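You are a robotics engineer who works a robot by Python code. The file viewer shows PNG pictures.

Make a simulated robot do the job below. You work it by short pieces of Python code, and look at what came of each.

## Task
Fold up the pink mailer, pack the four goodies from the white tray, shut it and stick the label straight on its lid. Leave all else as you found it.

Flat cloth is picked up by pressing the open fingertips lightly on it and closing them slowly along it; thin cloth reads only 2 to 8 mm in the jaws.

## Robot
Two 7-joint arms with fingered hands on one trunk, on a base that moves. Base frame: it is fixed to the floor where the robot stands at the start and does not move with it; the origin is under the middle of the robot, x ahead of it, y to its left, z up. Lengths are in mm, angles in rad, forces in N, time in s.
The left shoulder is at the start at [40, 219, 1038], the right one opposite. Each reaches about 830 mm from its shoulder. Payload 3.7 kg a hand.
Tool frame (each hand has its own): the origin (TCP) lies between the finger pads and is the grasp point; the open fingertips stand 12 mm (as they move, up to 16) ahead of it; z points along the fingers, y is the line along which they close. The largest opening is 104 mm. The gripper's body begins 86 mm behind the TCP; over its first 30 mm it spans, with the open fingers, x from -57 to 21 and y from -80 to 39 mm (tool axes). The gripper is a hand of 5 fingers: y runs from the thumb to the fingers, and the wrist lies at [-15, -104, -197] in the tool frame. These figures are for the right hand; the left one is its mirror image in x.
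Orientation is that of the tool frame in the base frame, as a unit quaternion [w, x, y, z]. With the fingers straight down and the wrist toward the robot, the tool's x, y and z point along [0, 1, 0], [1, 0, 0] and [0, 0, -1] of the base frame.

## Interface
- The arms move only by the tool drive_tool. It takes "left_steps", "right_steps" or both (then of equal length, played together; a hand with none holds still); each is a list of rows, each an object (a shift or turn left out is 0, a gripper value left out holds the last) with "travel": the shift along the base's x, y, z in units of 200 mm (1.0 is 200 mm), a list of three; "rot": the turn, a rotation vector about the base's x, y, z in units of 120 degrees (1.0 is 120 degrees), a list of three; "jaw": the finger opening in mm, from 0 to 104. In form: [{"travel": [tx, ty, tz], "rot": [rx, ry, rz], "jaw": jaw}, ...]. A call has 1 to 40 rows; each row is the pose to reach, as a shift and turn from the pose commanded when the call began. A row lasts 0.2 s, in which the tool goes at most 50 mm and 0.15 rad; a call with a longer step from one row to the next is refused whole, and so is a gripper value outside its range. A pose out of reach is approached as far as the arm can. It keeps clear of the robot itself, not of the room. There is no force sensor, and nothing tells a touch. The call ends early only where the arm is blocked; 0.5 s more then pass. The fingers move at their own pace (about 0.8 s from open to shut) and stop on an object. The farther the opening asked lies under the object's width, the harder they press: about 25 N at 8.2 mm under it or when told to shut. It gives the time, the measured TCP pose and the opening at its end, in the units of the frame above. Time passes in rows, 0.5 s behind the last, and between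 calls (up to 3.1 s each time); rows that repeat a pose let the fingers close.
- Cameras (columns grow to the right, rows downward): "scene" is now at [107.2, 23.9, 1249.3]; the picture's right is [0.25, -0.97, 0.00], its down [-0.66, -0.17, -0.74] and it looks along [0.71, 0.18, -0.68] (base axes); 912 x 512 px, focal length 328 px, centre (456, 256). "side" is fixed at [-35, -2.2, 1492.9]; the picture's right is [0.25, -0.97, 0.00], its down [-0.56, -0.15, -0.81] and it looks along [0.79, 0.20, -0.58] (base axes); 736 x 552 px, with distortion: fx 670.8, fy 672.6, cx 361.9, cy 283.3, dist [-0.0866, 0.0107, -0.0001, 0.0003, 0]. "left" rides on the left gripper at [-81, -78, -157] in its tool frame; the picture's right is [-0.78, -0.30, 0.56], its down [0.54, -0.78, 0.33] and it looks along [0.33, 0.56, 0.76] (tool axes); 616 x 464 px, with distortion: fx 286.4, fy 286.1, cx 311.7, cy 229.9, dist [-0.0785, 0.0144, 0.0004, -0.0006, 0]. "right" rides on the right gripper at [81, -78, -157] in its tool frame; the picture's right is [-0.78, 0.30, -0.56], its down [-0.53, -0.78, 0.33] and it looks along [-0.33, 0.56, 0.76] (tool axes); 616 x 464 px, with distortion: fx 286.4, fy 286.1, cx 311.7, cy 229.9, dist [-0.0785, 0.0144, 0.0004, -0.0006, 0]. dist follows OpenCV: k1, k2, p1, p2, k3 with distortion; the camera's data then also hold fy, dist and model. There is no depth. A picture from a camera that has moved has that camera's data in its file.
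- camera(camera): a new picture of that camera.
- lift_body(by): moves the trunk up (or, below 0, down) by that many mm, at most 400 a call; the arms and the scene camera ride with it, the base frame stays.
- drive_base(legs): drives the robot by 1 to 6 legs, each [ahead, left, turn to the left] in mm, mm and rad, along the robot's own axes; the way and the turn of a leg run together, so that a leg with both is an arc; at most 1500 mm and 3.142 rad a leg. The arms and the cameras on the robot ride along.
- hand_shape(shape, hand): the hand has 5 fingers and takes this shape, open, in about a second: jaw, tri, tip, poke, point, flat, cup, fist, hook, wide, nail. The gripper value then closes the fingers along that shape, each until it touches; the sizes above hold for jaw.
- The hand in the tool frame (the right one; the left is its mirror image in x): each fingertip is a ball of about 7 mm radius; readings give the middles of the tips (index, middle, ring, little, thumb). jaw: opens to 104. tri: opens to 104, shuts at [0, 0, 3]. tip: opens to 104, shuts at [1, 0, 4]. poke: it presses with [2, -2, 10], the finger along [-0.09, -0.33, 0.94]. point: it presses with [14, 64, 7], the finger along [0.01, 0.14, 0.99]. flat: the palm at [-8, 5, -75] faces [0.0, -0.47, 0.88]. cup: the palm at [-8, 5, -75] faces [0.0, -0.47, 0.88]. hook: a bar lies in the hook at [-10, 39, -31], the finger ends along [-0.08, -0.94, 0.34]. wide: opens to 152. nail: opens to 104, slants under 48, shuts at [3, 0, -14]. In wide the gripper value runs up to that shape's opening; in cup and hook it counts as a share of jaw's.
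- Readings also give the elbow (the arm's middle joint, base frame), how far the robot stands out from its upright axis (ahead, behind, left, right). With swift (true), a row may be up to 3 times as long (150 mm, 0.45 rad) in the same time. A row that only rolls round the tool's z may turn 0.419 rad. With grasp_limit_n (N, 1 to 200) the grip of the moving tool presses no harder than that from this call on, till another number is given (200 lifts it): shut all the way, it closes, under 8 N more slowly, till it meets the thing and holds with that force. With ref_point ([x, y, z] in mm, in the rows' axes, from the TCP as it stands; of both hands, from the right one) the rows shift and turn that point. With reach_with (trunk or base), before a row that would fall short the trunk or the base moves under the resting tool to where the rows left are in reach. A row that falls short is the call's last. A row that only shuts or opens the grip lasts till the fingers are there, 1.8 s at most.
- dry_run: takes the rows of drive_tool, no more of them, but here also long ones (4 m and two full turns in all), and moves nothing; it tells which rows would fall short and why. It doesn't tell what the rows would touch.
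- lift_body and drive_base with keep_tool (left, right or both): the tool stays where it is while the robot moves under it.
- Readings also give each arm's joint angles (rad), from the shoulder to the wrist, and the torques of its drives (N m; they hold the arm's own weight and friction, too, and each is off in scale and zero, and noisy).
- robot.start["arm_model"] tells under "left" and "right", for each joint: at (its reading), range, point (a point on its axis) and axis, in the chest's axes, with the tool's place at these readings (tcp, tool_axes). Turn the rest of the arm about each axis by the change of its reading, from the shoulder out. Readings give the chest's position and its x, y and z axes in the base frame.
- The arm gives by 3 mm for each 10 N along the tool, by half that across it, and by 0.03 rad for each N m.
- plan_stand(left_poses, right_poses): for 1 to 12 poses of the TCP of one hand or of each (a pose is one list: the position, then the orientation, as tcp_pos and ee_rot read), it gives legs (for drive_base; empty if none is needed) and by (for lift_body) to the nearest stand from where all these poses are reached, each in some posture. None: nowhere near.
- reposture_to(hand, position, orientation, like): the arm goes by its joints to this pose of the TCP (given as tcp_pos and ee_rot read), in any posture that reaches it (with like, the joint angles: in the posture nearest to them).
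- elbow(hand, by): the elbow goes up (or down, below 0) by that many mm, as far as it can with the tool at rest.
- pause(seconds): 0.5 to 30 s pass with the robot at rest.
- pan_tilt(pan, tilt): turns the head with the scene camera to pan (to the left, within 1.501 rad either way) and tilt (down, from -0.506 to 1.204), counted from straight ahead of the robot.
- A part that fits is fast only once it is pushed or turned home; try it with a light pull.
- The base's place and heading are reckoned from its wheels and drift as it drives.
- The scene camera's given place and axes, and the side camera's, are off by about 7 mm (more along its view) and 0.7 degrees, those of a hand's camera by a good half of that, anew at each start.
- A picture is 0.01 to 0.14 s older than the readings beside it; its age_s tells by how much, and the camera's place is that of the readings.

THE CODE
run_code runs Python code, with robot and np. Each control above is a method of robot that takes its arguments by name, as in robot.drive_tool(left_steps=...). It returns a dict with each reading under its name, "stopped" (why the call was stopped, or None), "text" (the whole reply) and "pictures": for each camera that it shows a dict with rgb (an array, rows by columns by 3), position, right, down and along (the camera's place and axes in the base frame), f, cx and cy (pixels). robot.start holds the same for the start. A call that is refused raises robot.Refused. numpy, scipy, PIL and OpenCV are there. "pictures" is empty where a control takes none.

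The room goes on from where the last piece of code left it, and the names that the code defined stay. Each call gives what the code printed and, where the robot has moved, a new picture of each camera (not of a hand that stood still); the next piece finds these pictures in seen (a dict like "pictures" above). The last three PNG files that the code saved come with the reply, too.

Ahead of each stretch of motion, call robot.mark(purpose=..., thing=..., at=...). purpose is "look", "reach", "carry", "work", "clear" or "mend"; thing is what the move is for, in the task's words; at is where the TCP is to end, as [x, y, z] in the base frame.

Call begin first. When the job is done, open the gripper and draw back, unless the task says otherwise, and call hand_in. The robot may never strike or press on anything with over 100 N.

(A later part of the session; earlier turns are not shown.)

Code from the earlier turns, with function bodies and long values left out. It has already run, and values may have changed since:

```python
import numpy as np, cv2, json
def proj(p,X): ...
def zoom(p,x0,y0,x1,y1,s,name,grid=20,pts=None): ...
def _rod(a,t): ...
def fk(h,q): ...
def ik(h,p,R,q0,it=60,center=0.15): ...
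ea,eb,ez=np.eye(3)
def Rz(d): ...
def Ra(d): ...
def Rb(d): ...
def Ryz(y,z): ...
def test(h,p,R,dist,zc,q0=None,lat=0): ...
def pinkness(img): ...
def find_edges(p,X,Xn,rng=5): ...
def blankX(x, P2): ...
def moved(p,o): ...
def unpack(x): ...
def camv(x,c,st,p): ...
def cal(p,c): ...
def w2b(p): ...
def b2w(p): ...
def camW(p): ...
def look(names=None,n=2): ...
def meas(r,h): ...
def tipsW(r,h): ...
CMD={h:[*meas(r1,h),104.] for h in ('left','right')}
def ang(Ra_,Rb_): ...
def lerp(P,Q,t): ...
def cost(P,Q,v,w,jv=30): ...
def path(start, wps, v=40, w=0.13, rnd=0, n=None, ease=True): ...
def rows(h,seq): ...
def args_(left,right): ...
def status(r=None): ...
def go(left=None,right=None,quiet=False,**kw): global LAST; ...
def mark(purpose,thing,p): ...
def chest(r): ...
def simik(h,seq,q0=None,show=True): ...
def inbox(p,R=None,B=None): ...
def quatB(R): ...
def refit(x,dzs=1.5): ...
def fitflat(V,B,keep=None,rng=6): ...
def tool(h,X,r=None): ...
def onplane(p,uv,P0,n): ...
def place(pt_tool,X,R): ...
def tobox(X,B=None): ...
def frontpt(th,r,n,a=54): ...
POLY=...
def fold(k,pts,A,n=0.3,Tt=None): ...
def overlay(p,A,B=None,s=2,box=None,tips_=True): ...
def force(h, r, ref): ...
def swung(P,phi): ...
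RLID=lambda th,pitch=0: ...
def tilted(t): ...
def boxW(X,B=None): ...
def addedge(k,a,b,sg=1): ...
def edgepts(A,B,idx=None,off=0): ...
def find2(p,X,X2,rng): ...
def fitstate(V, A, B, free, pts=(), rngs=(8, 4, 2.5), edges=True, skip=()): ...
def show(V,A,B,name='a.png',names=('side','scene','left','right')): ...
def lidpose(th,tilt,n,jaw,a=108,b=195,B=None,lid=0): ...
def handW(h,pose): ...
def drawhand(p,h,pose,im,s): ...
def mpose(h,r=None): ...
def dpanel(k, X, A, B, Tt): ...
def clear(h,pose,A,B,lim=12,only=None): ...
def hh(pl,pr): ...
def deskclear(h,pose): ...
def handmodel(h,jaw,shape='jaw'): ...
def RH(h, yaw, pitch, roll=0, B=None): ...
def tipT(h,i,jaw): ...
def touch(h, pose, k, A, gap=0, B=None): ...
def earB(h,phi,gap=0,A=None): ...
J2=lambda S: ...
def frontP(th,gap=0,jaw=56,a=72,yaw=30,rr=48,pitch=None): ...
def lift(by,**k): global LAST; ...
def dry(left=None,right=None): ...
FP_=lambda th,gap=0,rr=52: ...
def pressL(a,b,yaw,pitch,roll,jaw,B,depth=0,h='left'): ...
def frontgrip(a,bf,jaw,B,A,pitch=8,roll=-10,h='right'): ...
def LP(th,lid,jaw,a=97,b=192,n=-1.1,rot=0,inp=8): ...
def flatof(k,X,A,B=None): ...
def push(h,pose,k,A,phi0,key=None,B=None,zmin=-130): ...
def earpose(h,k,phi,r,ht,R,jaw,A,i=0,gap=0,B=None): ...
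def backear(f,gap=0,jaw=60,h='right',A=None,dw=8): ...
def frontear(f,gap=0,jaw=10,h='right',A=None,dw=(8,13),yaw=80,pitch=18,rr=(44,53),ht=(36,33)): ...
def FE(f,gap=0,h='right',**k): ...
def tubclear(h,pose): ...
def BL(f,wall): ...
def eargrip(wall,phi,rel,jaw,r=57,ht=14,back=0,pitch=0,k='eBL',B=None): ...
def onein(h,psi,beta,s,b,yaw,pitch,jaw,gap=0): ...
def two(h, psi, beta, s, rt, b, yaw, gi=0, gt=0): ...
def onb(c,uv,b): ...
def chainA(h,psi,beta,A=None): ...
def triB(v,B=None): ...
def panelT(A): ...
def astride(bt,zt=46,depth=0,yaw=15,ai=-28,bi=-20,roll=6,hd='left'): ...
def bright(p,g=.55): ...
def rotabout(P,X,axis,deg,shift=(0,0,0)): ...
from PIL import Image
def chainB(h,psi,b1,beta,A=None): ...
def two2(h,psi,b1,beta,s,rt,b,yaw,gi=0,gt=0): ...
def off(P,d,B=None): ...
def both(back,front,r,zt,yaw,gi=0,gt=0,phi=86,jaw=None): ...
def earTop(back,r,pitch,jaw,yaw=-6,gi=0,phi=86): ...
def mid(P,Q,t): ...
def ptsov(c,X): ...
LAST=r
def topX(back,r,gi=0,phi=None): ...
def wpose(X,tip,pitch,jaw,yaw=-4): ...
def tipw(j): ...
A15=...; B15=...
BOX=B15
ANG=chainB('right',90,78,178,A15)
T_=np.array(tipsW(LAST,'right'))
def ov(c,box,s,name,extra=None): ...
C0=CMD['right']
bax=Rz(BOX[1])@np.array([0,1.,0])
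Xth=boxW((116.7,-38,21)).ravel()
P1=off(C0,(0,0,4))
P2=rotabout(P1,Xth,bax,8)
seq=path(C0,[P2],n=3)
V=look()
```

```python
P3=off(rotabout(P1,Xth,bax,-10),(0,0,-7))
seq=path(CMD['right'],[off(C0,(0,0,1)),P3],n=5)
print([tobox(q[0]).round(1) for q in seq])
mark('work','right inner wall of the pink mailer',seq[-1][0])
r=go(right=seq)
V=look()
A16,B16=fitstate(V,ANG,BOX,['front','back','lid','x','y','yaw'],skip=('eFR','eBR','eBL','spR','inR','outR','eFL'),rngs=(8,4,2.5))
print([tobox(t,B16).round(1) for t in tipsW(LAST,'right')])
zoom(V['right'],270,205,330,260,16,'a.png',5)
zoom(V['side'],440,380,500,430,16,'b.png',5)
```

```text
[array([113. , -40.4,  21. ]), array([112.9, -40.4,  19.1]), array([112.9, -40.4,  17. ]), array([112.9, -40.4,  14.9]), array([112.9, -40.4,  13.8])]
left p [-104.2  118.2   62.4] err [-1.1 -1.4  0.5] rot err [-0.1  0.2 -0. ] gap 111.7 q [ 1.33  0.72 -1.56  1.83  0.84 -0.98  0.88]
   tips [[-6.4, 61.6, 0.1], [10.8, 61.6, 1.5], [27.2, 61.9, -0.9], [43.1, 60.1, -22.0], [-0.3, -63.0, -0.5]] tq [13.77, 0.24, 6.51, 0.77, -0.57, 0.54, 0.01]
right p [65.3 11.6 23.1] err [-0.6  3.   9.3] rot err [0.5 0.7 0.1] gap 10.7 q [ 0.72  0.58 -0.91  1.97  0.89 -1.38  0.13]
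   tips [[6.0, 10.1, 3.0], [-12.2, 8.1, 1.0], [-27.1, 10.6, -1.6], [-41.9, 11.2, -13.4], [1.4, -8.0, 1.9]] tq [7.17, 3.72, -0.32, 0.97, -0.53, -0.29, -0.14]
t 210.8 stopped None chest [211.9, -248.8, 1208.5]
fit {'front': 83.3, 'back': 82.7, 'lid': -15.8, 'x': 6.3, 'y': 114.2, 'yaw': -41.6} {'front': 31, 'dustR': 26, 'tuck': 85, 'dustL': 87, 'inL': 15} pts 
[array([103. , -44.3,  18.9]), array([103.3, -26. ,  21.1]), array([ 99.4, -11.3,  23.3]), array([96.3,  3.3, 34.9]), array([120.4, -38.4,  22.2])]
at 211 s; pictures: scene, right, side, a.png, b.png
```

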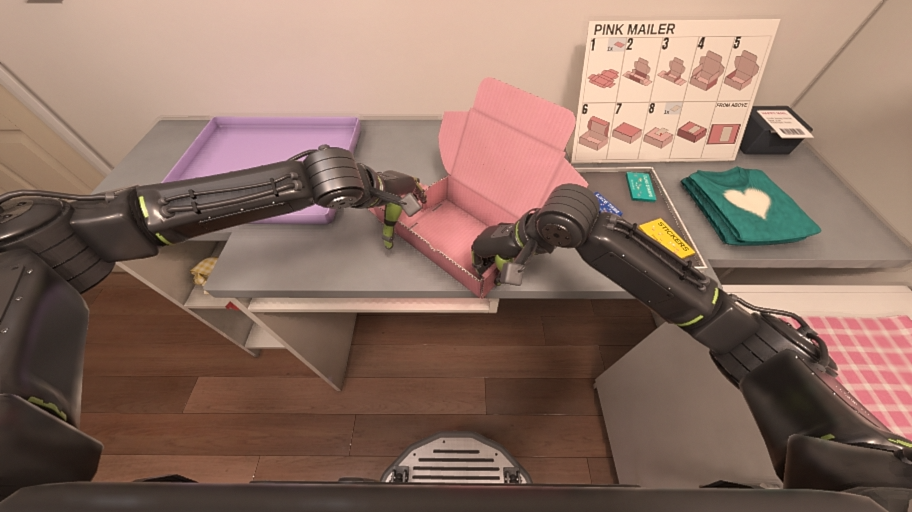

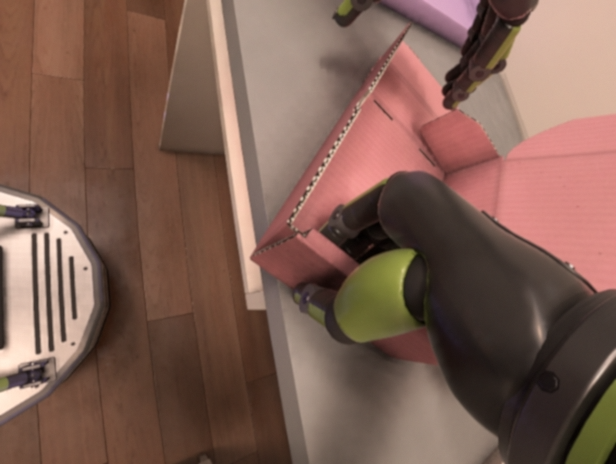

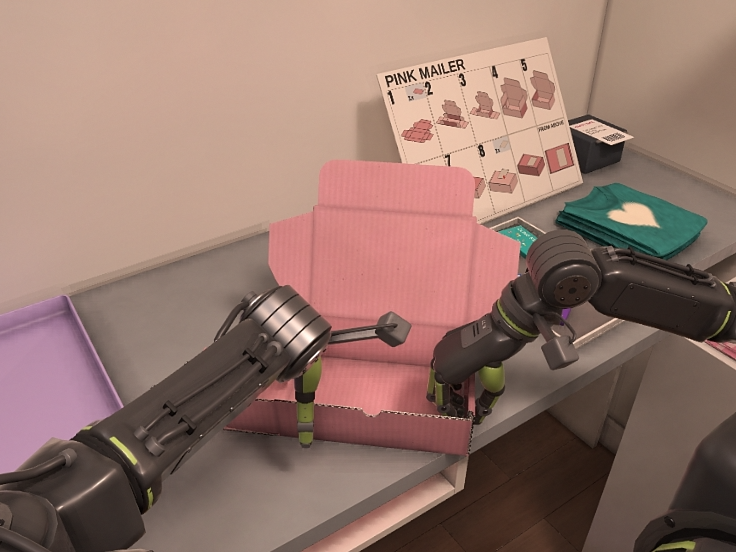

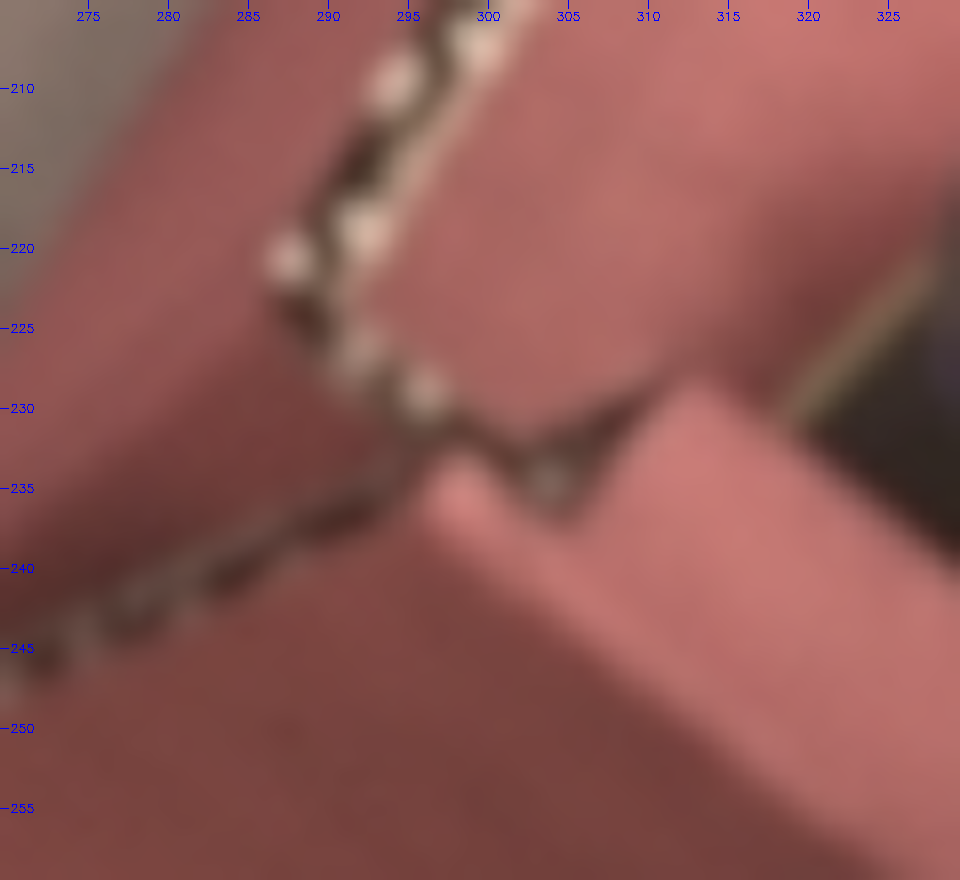

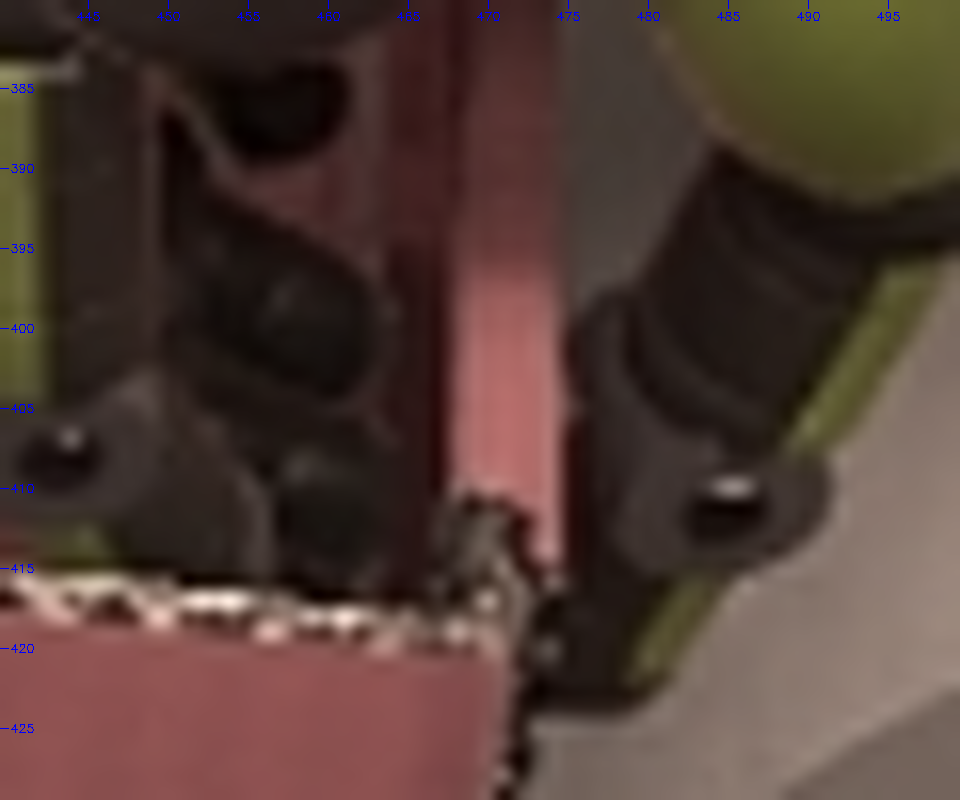

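```python
BOX=B16; ANG=chainB('right',90,88,180,A16)
Rn=RH('right',88,0,0)
Pa=(CMD['right'][0]+np.array([0,0,7.]),CMD['right'][1],0)
Pb=(boxW((110.5,-39,24)).ravel(),lerp(Pa,(Pa[0],Rn,0),.4)[1],24)
Pc=(boxW((110.5,-14,30)).ravel(),Rn,30)
seq=[Pa,Pb]+path(Pb,[Pc],n=3,ease=False)
for q in seq: print(clear('right',q,ANG,BOX,lim=6))
mark('work','right side wall of the pink mailer',seq[-1][0])
r=go(right=seq)
V=look()
A17,B17=fitstate(V,ANG,BOX,['front','back','lid','x','y','yaw'],skip=('eFR','eBR','eBL','spR','inR','outR','eFL'),rngs=(8,4,2.5))
T_=np.array(tipsW(LAST,'right')); BOX=B17; ANG=A17
ov('side',(425,335,515,460),8,'b.png'); ov('left',(496,20,616,200),5.5,'a.png')
```

```text
{'eFR': (-4.9, (6, 7, 4)), 'eBR': (2.8, (-43, 9, -12)), 'outR': (-1.9, (0, -7, 3)), 'inR': (-7.6, (6, 7, 4))}
{'outR': (5.8, (0, -19, 3))}
{'outR': (5.8, (0, -19, 3))}
{}
{}
left p [-104.1  118.7   62.4] err [-1.  -0.9  0.5] rot err [-0.1  0.2 -0. ] gap 111.7 q [ 1.33  0.72 -1.56  1.83  0.84 -0.98  0.88]
   tips [[-6.4, 61.6, 0.1], [10.8, 61.6, 1.5], [27.2, 61.9, -0.9], [43.1, 60.1, -22.0], [-0.3, -63.0, -0.5]] tq [13.37, 0.34, 6.43, 0.81, -0.55, 0.54, 0.01]
right p [83.  30.8 32. ] err [3.3 0.5 2. ] rot err [-0.1  0.2 -0.2] gap 32.2 q [ 0.65  0.65 -0.83  2.01  0.85 -1.26  0.17]
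   tips [[5.8, 21.6, 4.4], [-10.3, 23.7, 3.7], [-28.0, 28.2, -0.3], [-42.3, 23.9, -12.8], [-0.1, -25.3, 2.8]] tq [12.74, 3.27, 2.87, 3.08, -0.01, 0.98, -0.03]
t 212.4 stopped None chest [213.6, -247.3, 1208.4]
fit {'front': 80.3, 'back': 83.5, 'lid': -18.6, 'x': 24.8, 'y': 123.2, 'yaw': -36.4} {'front': 28, 'dustR': 38, 'tuck': 83, 'dustL': 103, 'inL': 30} pts
at 212 s; pictures: scene, right, side, b.png, a.png
```

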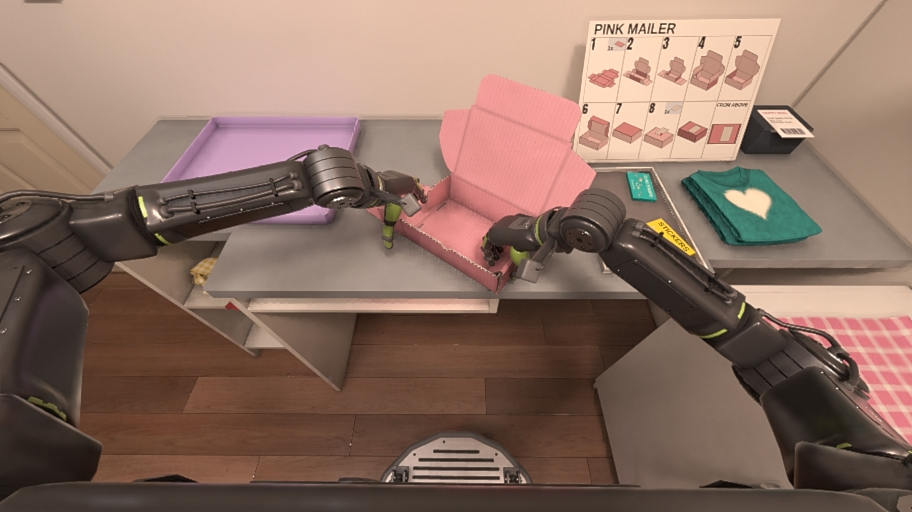

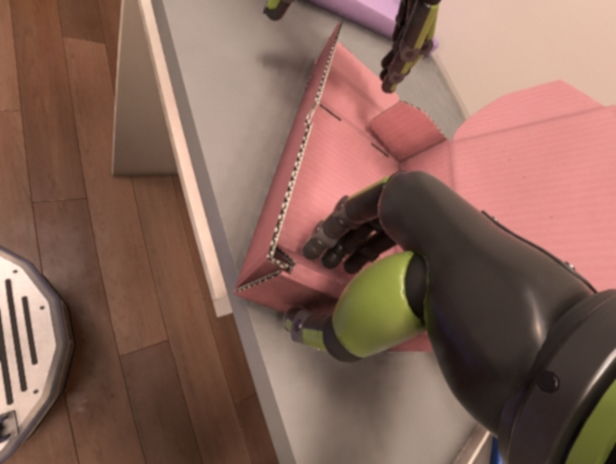

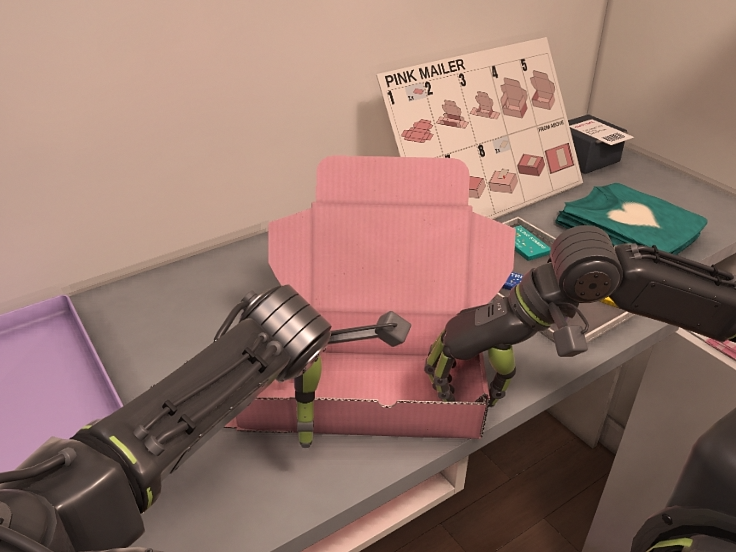

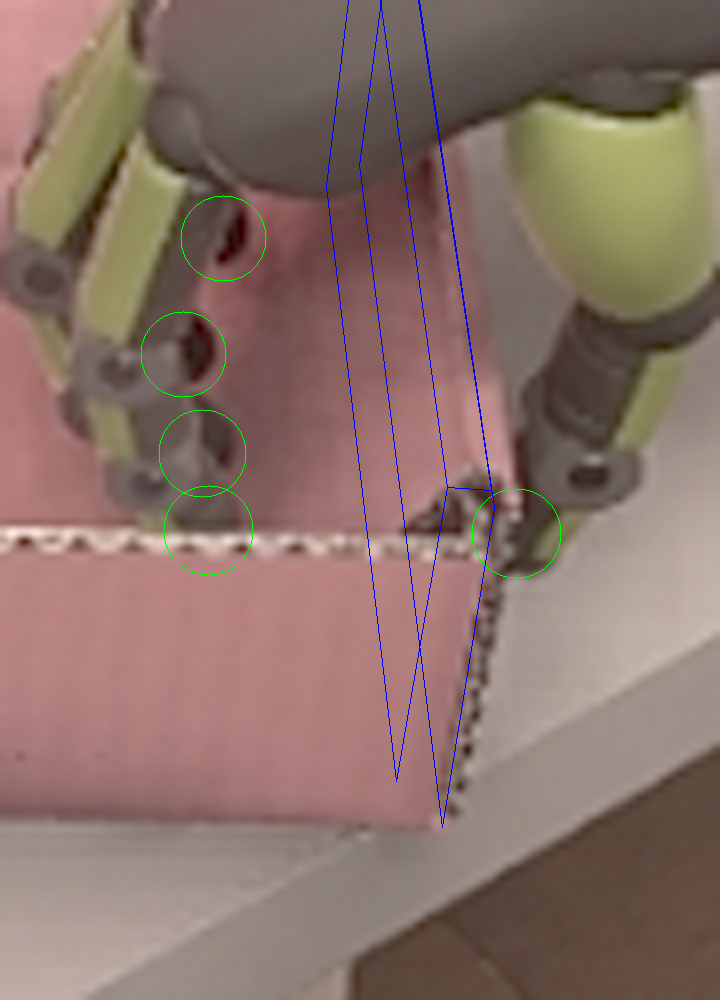

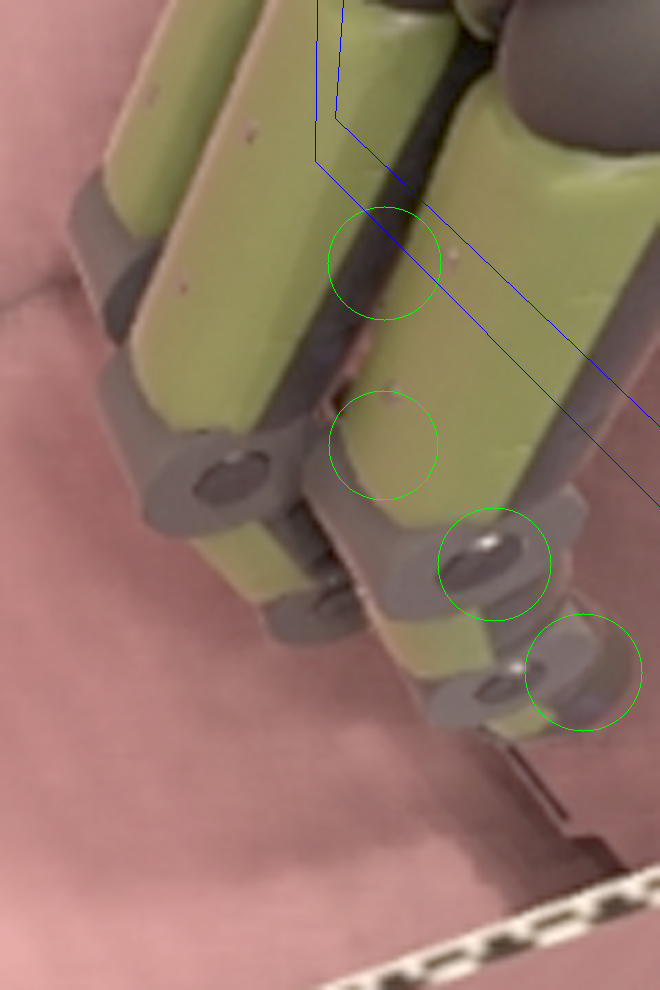

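```python
A18,B18=fitstate(V,{**ANG,'front':83},BOX,['front','back','lid','x','y','yaw'],skip=('eFR','eBR','eBL','spR','inR','outR','eFL'),rngs=(5,3,2.5))
BOX=B18; ANG=chainB('right',87,70,150,A18)
print([tobox(t).round(1) for t in tipsW(LAST,'left')]);print([tobox(t).round(1) for t in tipsW(LAST,'right')])
Ph=wpose(topX(83.5,21)+[0,0,14],tipw(140),0,140,yaw=-3)
L0=CMD['left']; u=off(L0,(0,0,26)); u=(u[0],u[1],120)
seq=path(L0,[u,Ph],v=14,w=.1,rnd=1); print(len(seq),[tobox(q[0]).round(0) for q in seq]); o=simik('left',seq)
mark('mend','front and back walls of the pink mailer',Ph[0])
go(left=seq)
V=look()
A19,B19=fitstate(V,ANG,BOX,['front','back','lid','x','y','yaw'],skip=('eFR','eBR','eBL','spR','inR','outR','eFL'),rngs=(5,3,2.5))
BOX=B19; ANG=A19
E=fold('eBL',POLY['eBL'],ANG,n=-1.1); F=fold('front',POLY['front'],ANG,n=-1.1)
zoom(V['left'],230,150,390,310,6,'a.png',10,pts=np.r_[ptsov('left',E),proj(V['left'],np.array(tipsW(LAST,'left')))])
zoom(V['left'],260,300,616,464,3,'b.png',20,pts=np.r_[ptsov('left',np.linspace(F[1],F[2],8))])
zoom(V['right'],260,10,480,200,4.5,'c.png',10,pts=np.r_[ptsov('right',E),ptsov('right',F)])
print([tobox(t).round(1) for t in tipsW(LAST,'left')],topX(ANG['back'],21).round(1))
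```

```text
fit {'front': 81.6, 'back': 83.8, 'lid': -19.0, 'x': 25.1, 'y': 123.3, 'yaw': -36.3} {'front': 32, 'dustR': 38, 'tuck': 83, 'dustL': 103, 'inL': 30} pts 
[array([-107.9,  -18.7,   65.3]), array([-124.7,  -22.2,   63.9]), array([-140.8,  -25.4,   66.4]), array([-155.7,  -31.5,   87.4]), array([ -88. , -141.7,   59.9])]
[array([ 79.2, -43.2,  27.7]), array([ 79.2, -26.9,  28.3]), array([77.1, -8.8, 32.3]), array([83.2,  4.9, 44.7]), array([126.5, -43.4,  29.1])]
8 [array([-101.,  -79.,   68.]), array([-101.,  -79.,   80.]), array([-101.,  -68.,   84.]), array([-101.,  -56.,   85.]), array([-101.,  -44.,   84.]), array([-101.,  -31.,   82.]), array([-101.,  -19.,   81.]), array([-101.,  -13.,   80.])]
left max err 0.0 0.000 min margin 0.67 at row 1 [ 1.33  0.72 -1.5   1.84  0.87 -1.02  0.85] end [ 1.32  0.51 -1.41  1.49  1.08 -0.99  0.45]
left p [-64.3 173.1  79.7] err [-0.4  0.2 -0.2] rot err [-0.1 -0.1 -0.3] gap 140.2 q [ 1.42  0.52 -1.56  1.5   1.16 -0.91  0.5 ]
   tips [[-6.5, 75.8, -9.3], [11.2, 76.7, -7.5], [27.1, 77.6, -12.0], [43.9, 73.8, -32.3], [0.2, -78.2, -9.6]] tq [15.38, -0.03, 6.64, 0.07, -0.3, 0.78, 0.03]
right p [82.7 30.8 32. ] err [3.  0.5 2. ] rot err [-0.1  0.2 -0.1] gap 27.2 q [ 0.66  0.65 -0.83  2.02  0.85 -1.26  0.18]
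   tips [[6.0, 18.6, 4.1], [-11.6, 22.2, 2.6], [-28.7, 19.6, 1.5], [-41.8, 17.2, -12.5], [0.1, -22.1, 2.4]] tq [13.52, 2.52, 2.63, 3.04, -0.13, 0.91, 0.02]
t 215.1 stopped None chest [214.3, -247.0, 1206.2]
fit {'front': 81.2, 'back': 82.3, 'lid': -16.7, 'x': 25.4, 'y': 124.8, 'yaw': -37.9} {'front': 23, 'dustR': 38, 'tuck': 86, 'inL': 68, 'dustL': 81} pts 
[array([-99.7,  59. ,  89. ]), array([-117.4,   58.6,   87.1]), array([-133.4,   58.3,   91.6]), array([-149.9,   53.2,  111.9]), array([-94.8, -95.1,  89.3])] [-116.    63.3   73.1]
at 215 s; pictures: scene, right, left, side, a.png, b.png, c.png
```

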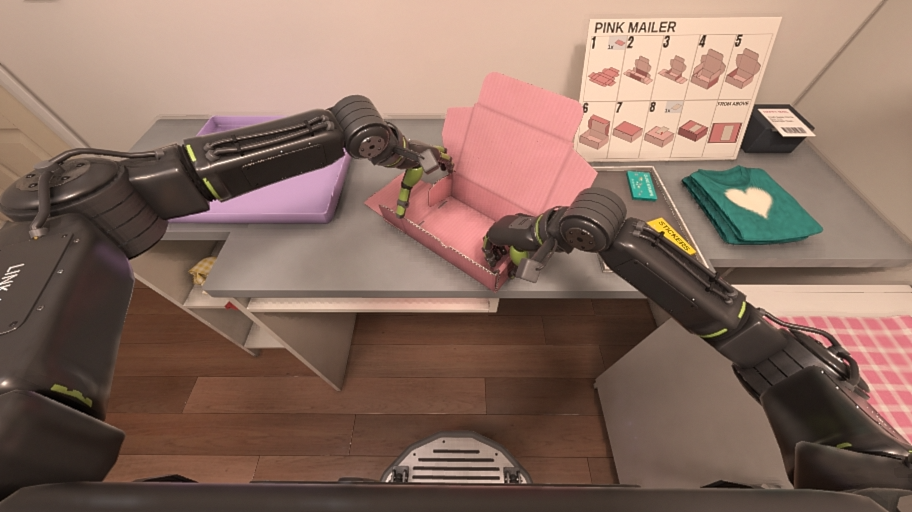

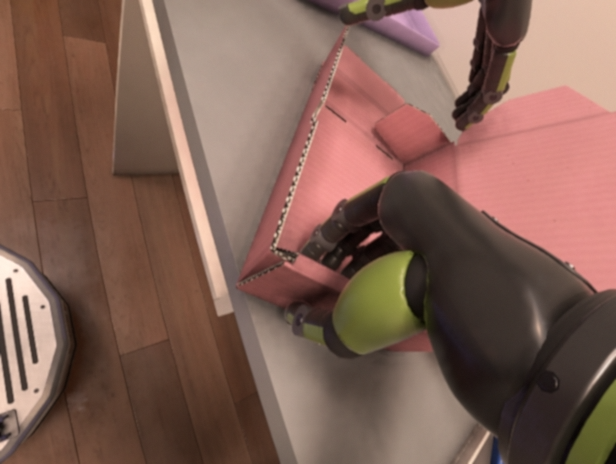

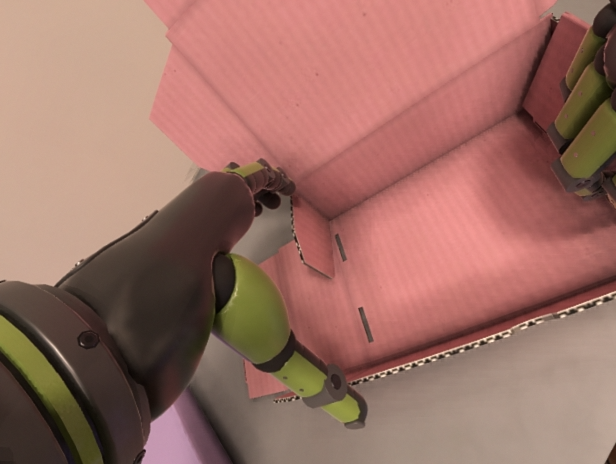

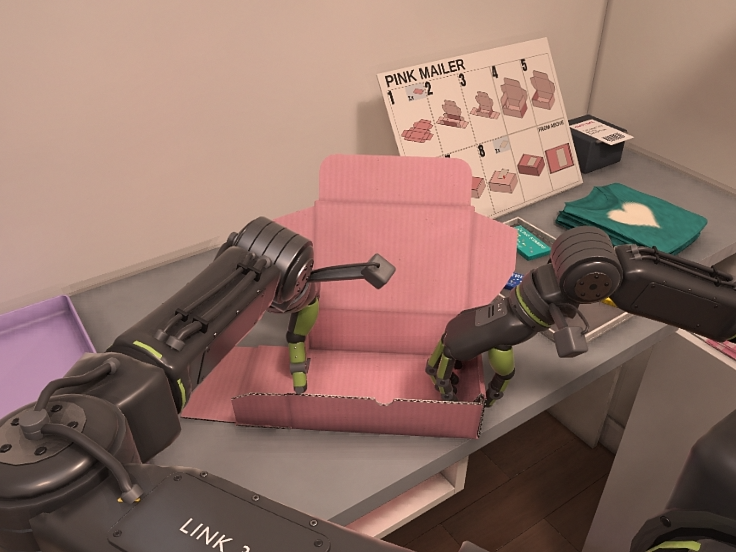

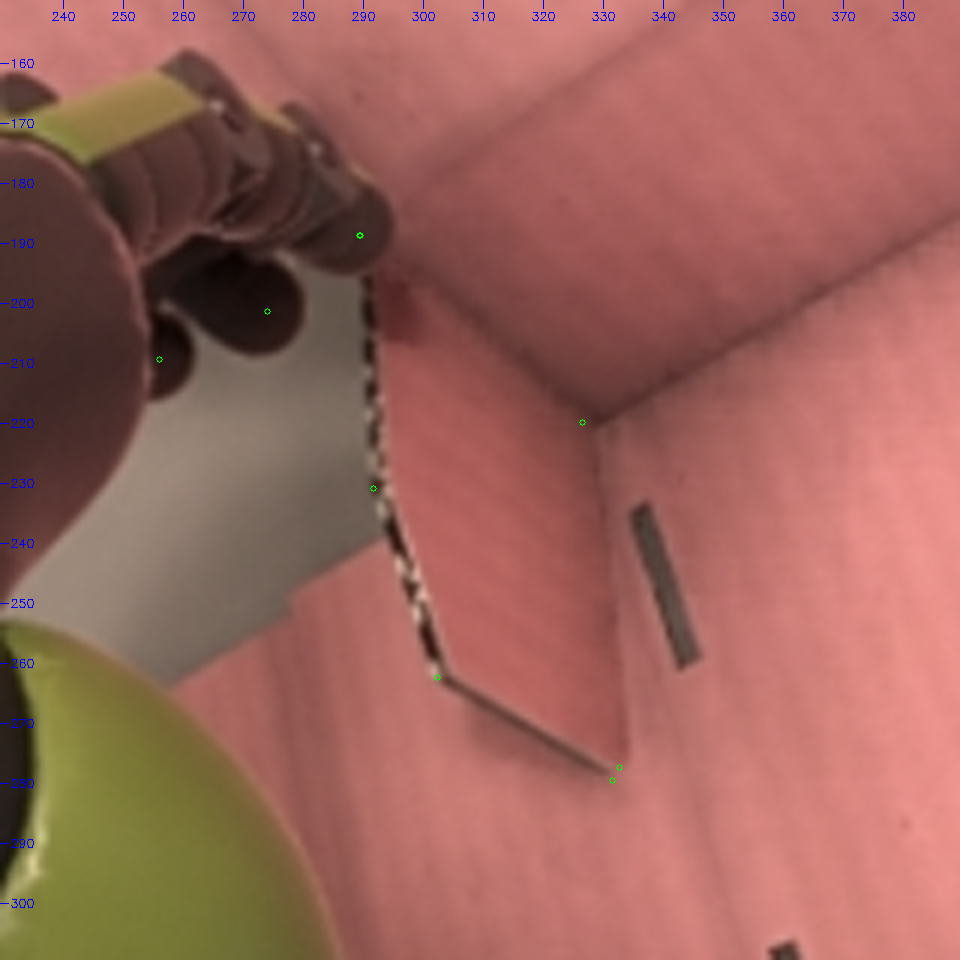

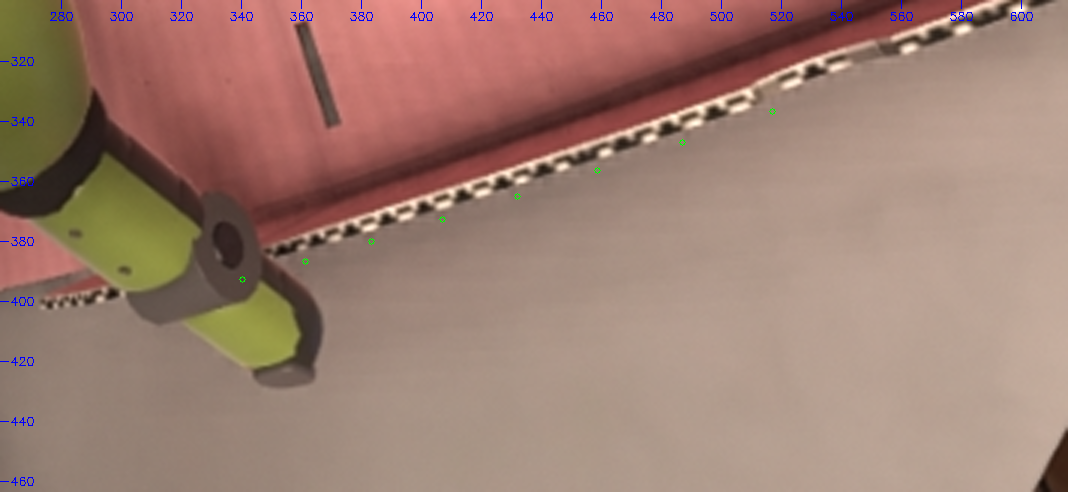

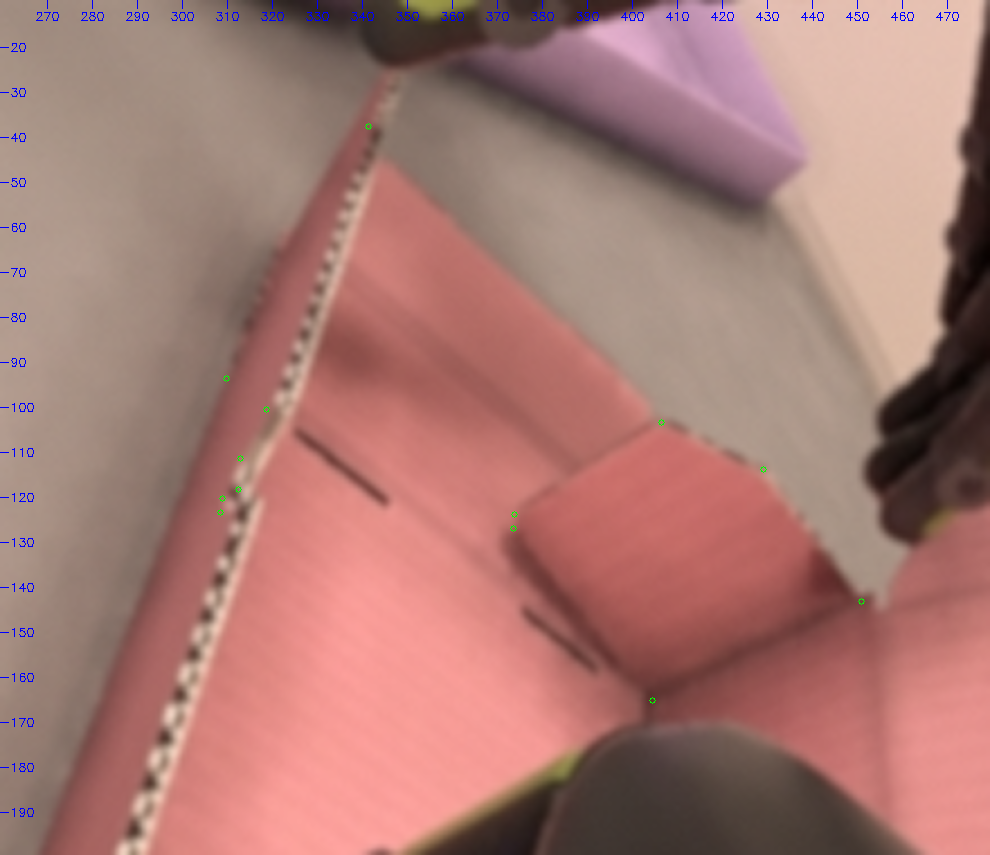

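```python
ANG.update(front=83.7,back=83.5)
tp=np.array([11.2,76.7,-7.5]); dx=np.array([1.7,0,0])
Q=[wpose(topX(84,21,2)+dx,tp,0,140,-3),wpose(topX(84,21,-1.5)+dx,tp,0,140,-3),wpose(topX(87.5,21,-3)+dx,tp,1,140,-3),wpose(topX(91,21,-4.5)+dx,tp,2,140,-3)]
seq=path(CMD['left'],[(*Q[0],8)]+[(*q,3.5) for q in Q[1:]],w=.1); print(len(seq))
mark('work','front and back walls of the pink mailer',Q[-1][0])
go(left=seq)
print([tobox(t).round(1) for t in tipsW(LAST,'left')])
ez=(mpose('left')[0]-CMD['left'][0])[2]
if ez>1.5:
    P=Q[-1]; go(left=[(P[0],P[1],j) for j in (136.5,133,129.5)])
V=look()
A20,B20=fitstate(V,{**ANG,'back':90,'front':89},BOX,['front','back','lid','x','y','yaw'],skip=('eFR','eBR','eBL','spR','inR','outR','eFL'),rngs=(6,3,2.5))
show(V,A20,B20,'a.png')
print([tobox(t,B20).round(1) for t in tipsW(LAST,'left')]);print([tobox(t,B20).round(1) for t in tipsW(LAST,'right')])
```

```text
7
left p [-68.3 165.7  59. ] err [-1.2 -1.6  3.1] rot err [ 0.4 -0.2  0.1] gap 141.6 q [ 1.36  0.56 -1.56  1.54  1.08 -0.84  0.52]
   tips [[-6.5, 75.8, -9.3], [11.1, 79.0, -9.3], [27.1, 77.6, -12.0], [43.9, 73.8, -32.3], [-0.1, -78.1, -9.7]] tq [12.91, 0.24, 5.13, -0.17, 0.01, 0.19, -0.06]
right p [82.7 30.7 32. ] err [3.  0.3 2. ] rot err [-0.1  0.2 -0.1] gap 25.8 q [ 0.66  0.65 -0.83  2.02  0.85 -1.26  0.18]
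   tips [[6.0, 18.6, 4.1], [-11.5, 22.2, 4.1], [-28.7, 19.6, 1.5], [-41.8, 17.2, -12.5], [0.1, -22.1, 2.4]] tq [13.26, 2.69, 2.74, 2.99, -0.08, 0.87, 0.07]
t 217.0 stopped None chest [214.0, -247.3, 1206.3]
[array([-96.7,  50.2,  71.5]), array([-114.4,   52.5,   71.7]), array([-130.3,   50.1,   74.3]), array([-146.8,   44.5,   94.5]), array([ -94.7, -103.7,   65.3])]
left p [-67.1 166.6  60.5] err [ 0.1 -0.7  4.6] rot err [ 0.6 -0.4  0.1] gap 130.2 q [ 1.36  0.56 -1.56  1.54  1.08 -0.83  0.52]
   tips [[-5.9, 67.6, -3.2], [10.9, 75.0, -6.3], [27.1, 69.4, -4.7], [42.7, 65.4, -25.2], [0.6, -62.8, -0.3]] tq [12.55, 0.05, 4.2, -0.14, 0.09, -0.16, -0.04]
right p [82.5 30.6 32.3] err [2.9 0.2 2.3] rot err [-0.1  0.2 -0.1] gap 25.2 q [ 0.66  0.65 -0.83  2.01  0.85 -1.26  0.18]
   tips [[6.0, 18.6, 4.1], [-11.5, 22.2, 4.1], [-28.7, 19.6, 1.5], [-41.8, 17.2, -12.5], [0.1, -22.1, 2.4]] tq [13.37, 2.01, 2.71, 2.81, -0.02, 0.85, 0.01]
t 218.8 stopped None chest [213.0, -249.1, 1206.4]
Traceback (most recent call last):
  File "code14", line 10, in look
    def look(names=None,n=2): return {c:camW(cal(snap(c,n),c)) for c in (names or cams)}
                                             ~~~^^^^^^^^^^^^^
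  File "code13", line 36, in cal
    q=corr(p,CORR[c]); return moved(q,ODO) if c=='side' else q
                              ~~~~~^^^^^^^
  File "code12", line 36, in moved
    q=dict(p); R=rv(ez*o[2]); c=np.array([212.,-250,0])
                 ~~^^^^^^^^^
  File "code10", line 3, in rv
    def rv(v): return Rot.from_rotvec(v).as_matrix()
                      ~~~~~~~~~~~~~~~^^^
ValueError: Expected `rot_vec` to have shape (3,) or (N, 3), got ()
at 219 s; pictures: scene, left, side
```

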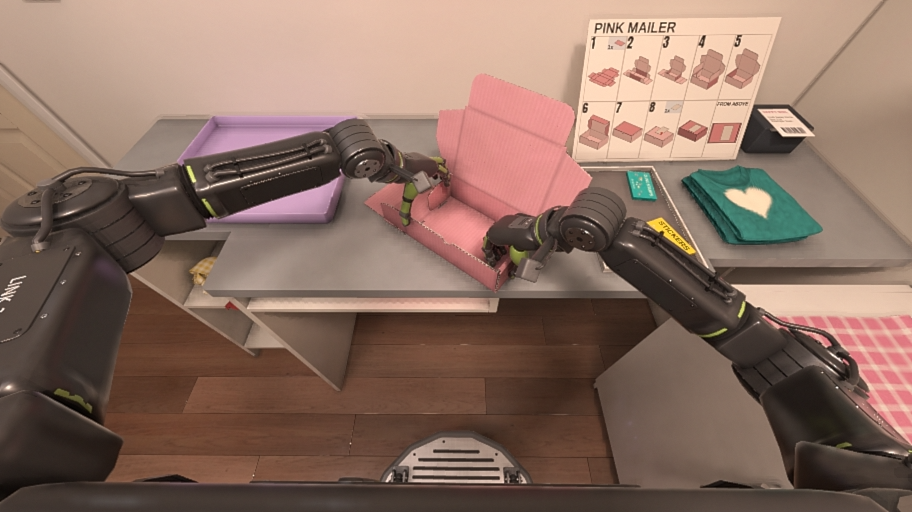

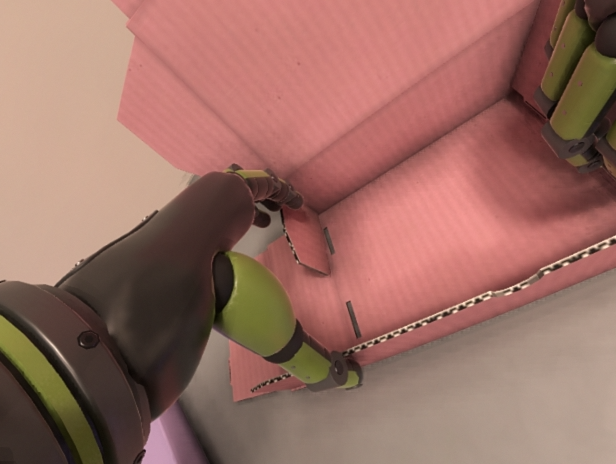

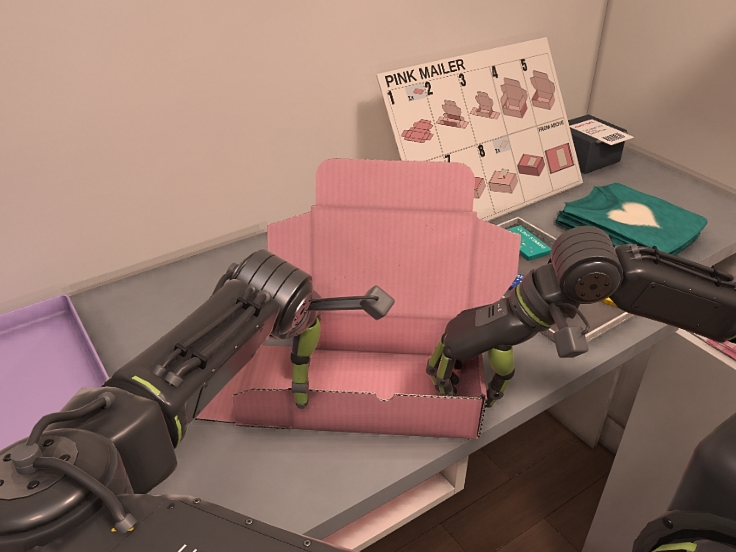

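```python
ez=np.array([0,0,1.]); print(ea,eb)
V=look()
A20,B20=fitstate(V,{**ANG,'back':90,'front':89},BOX,['front','back','lid','x','y','yaw'],skip=('eFR','eBR','eBL','spR','inR','outR','eFL'),rngs=(6,3,2.5))
show(V,A20,B20,'a.png')
print([tobox(t,B20).round(1) for t in tipsW(LAST,'left')]);print([tobox(t,B20).round(1) for t in tipsW(LAST,'right')])
zoom(V['side'],430,350,510,445,10,'b.png',10)
zoom(V['right'],230,190,370,330,7,'c.png',10)
```

```text
[1. 0. 0.] [0. 1. 0.]
fit {'front': 88.1, 'back': 90.1, 'lid': -15.8, 'x': 25.1, 'y': 125.2, 'yaw': -38.0} {'front': 28, 'dustR': 36, 'tuck': 85, 'inL': 56, 'dustL': 94} pts 
[array([-96. ,  43.4,  67. ]), array([-113.2,   49.7,   70.4]), array([-129.1,   43.3,   68.6]), array([-144.4,   37.4,   88.8]), array([-95.3, -86.9,  57.8])]
[array([ 84.4, -43.3,  28.3]), array([ 82.5, -25.6,  28.2]), array([86.8, -8.7, 30.7]), array([90.5,  4.2, 44.7]), array([125.5, -41.4,  29.9])]
at 219 s; pictures: a.png, b.png, c.png
```

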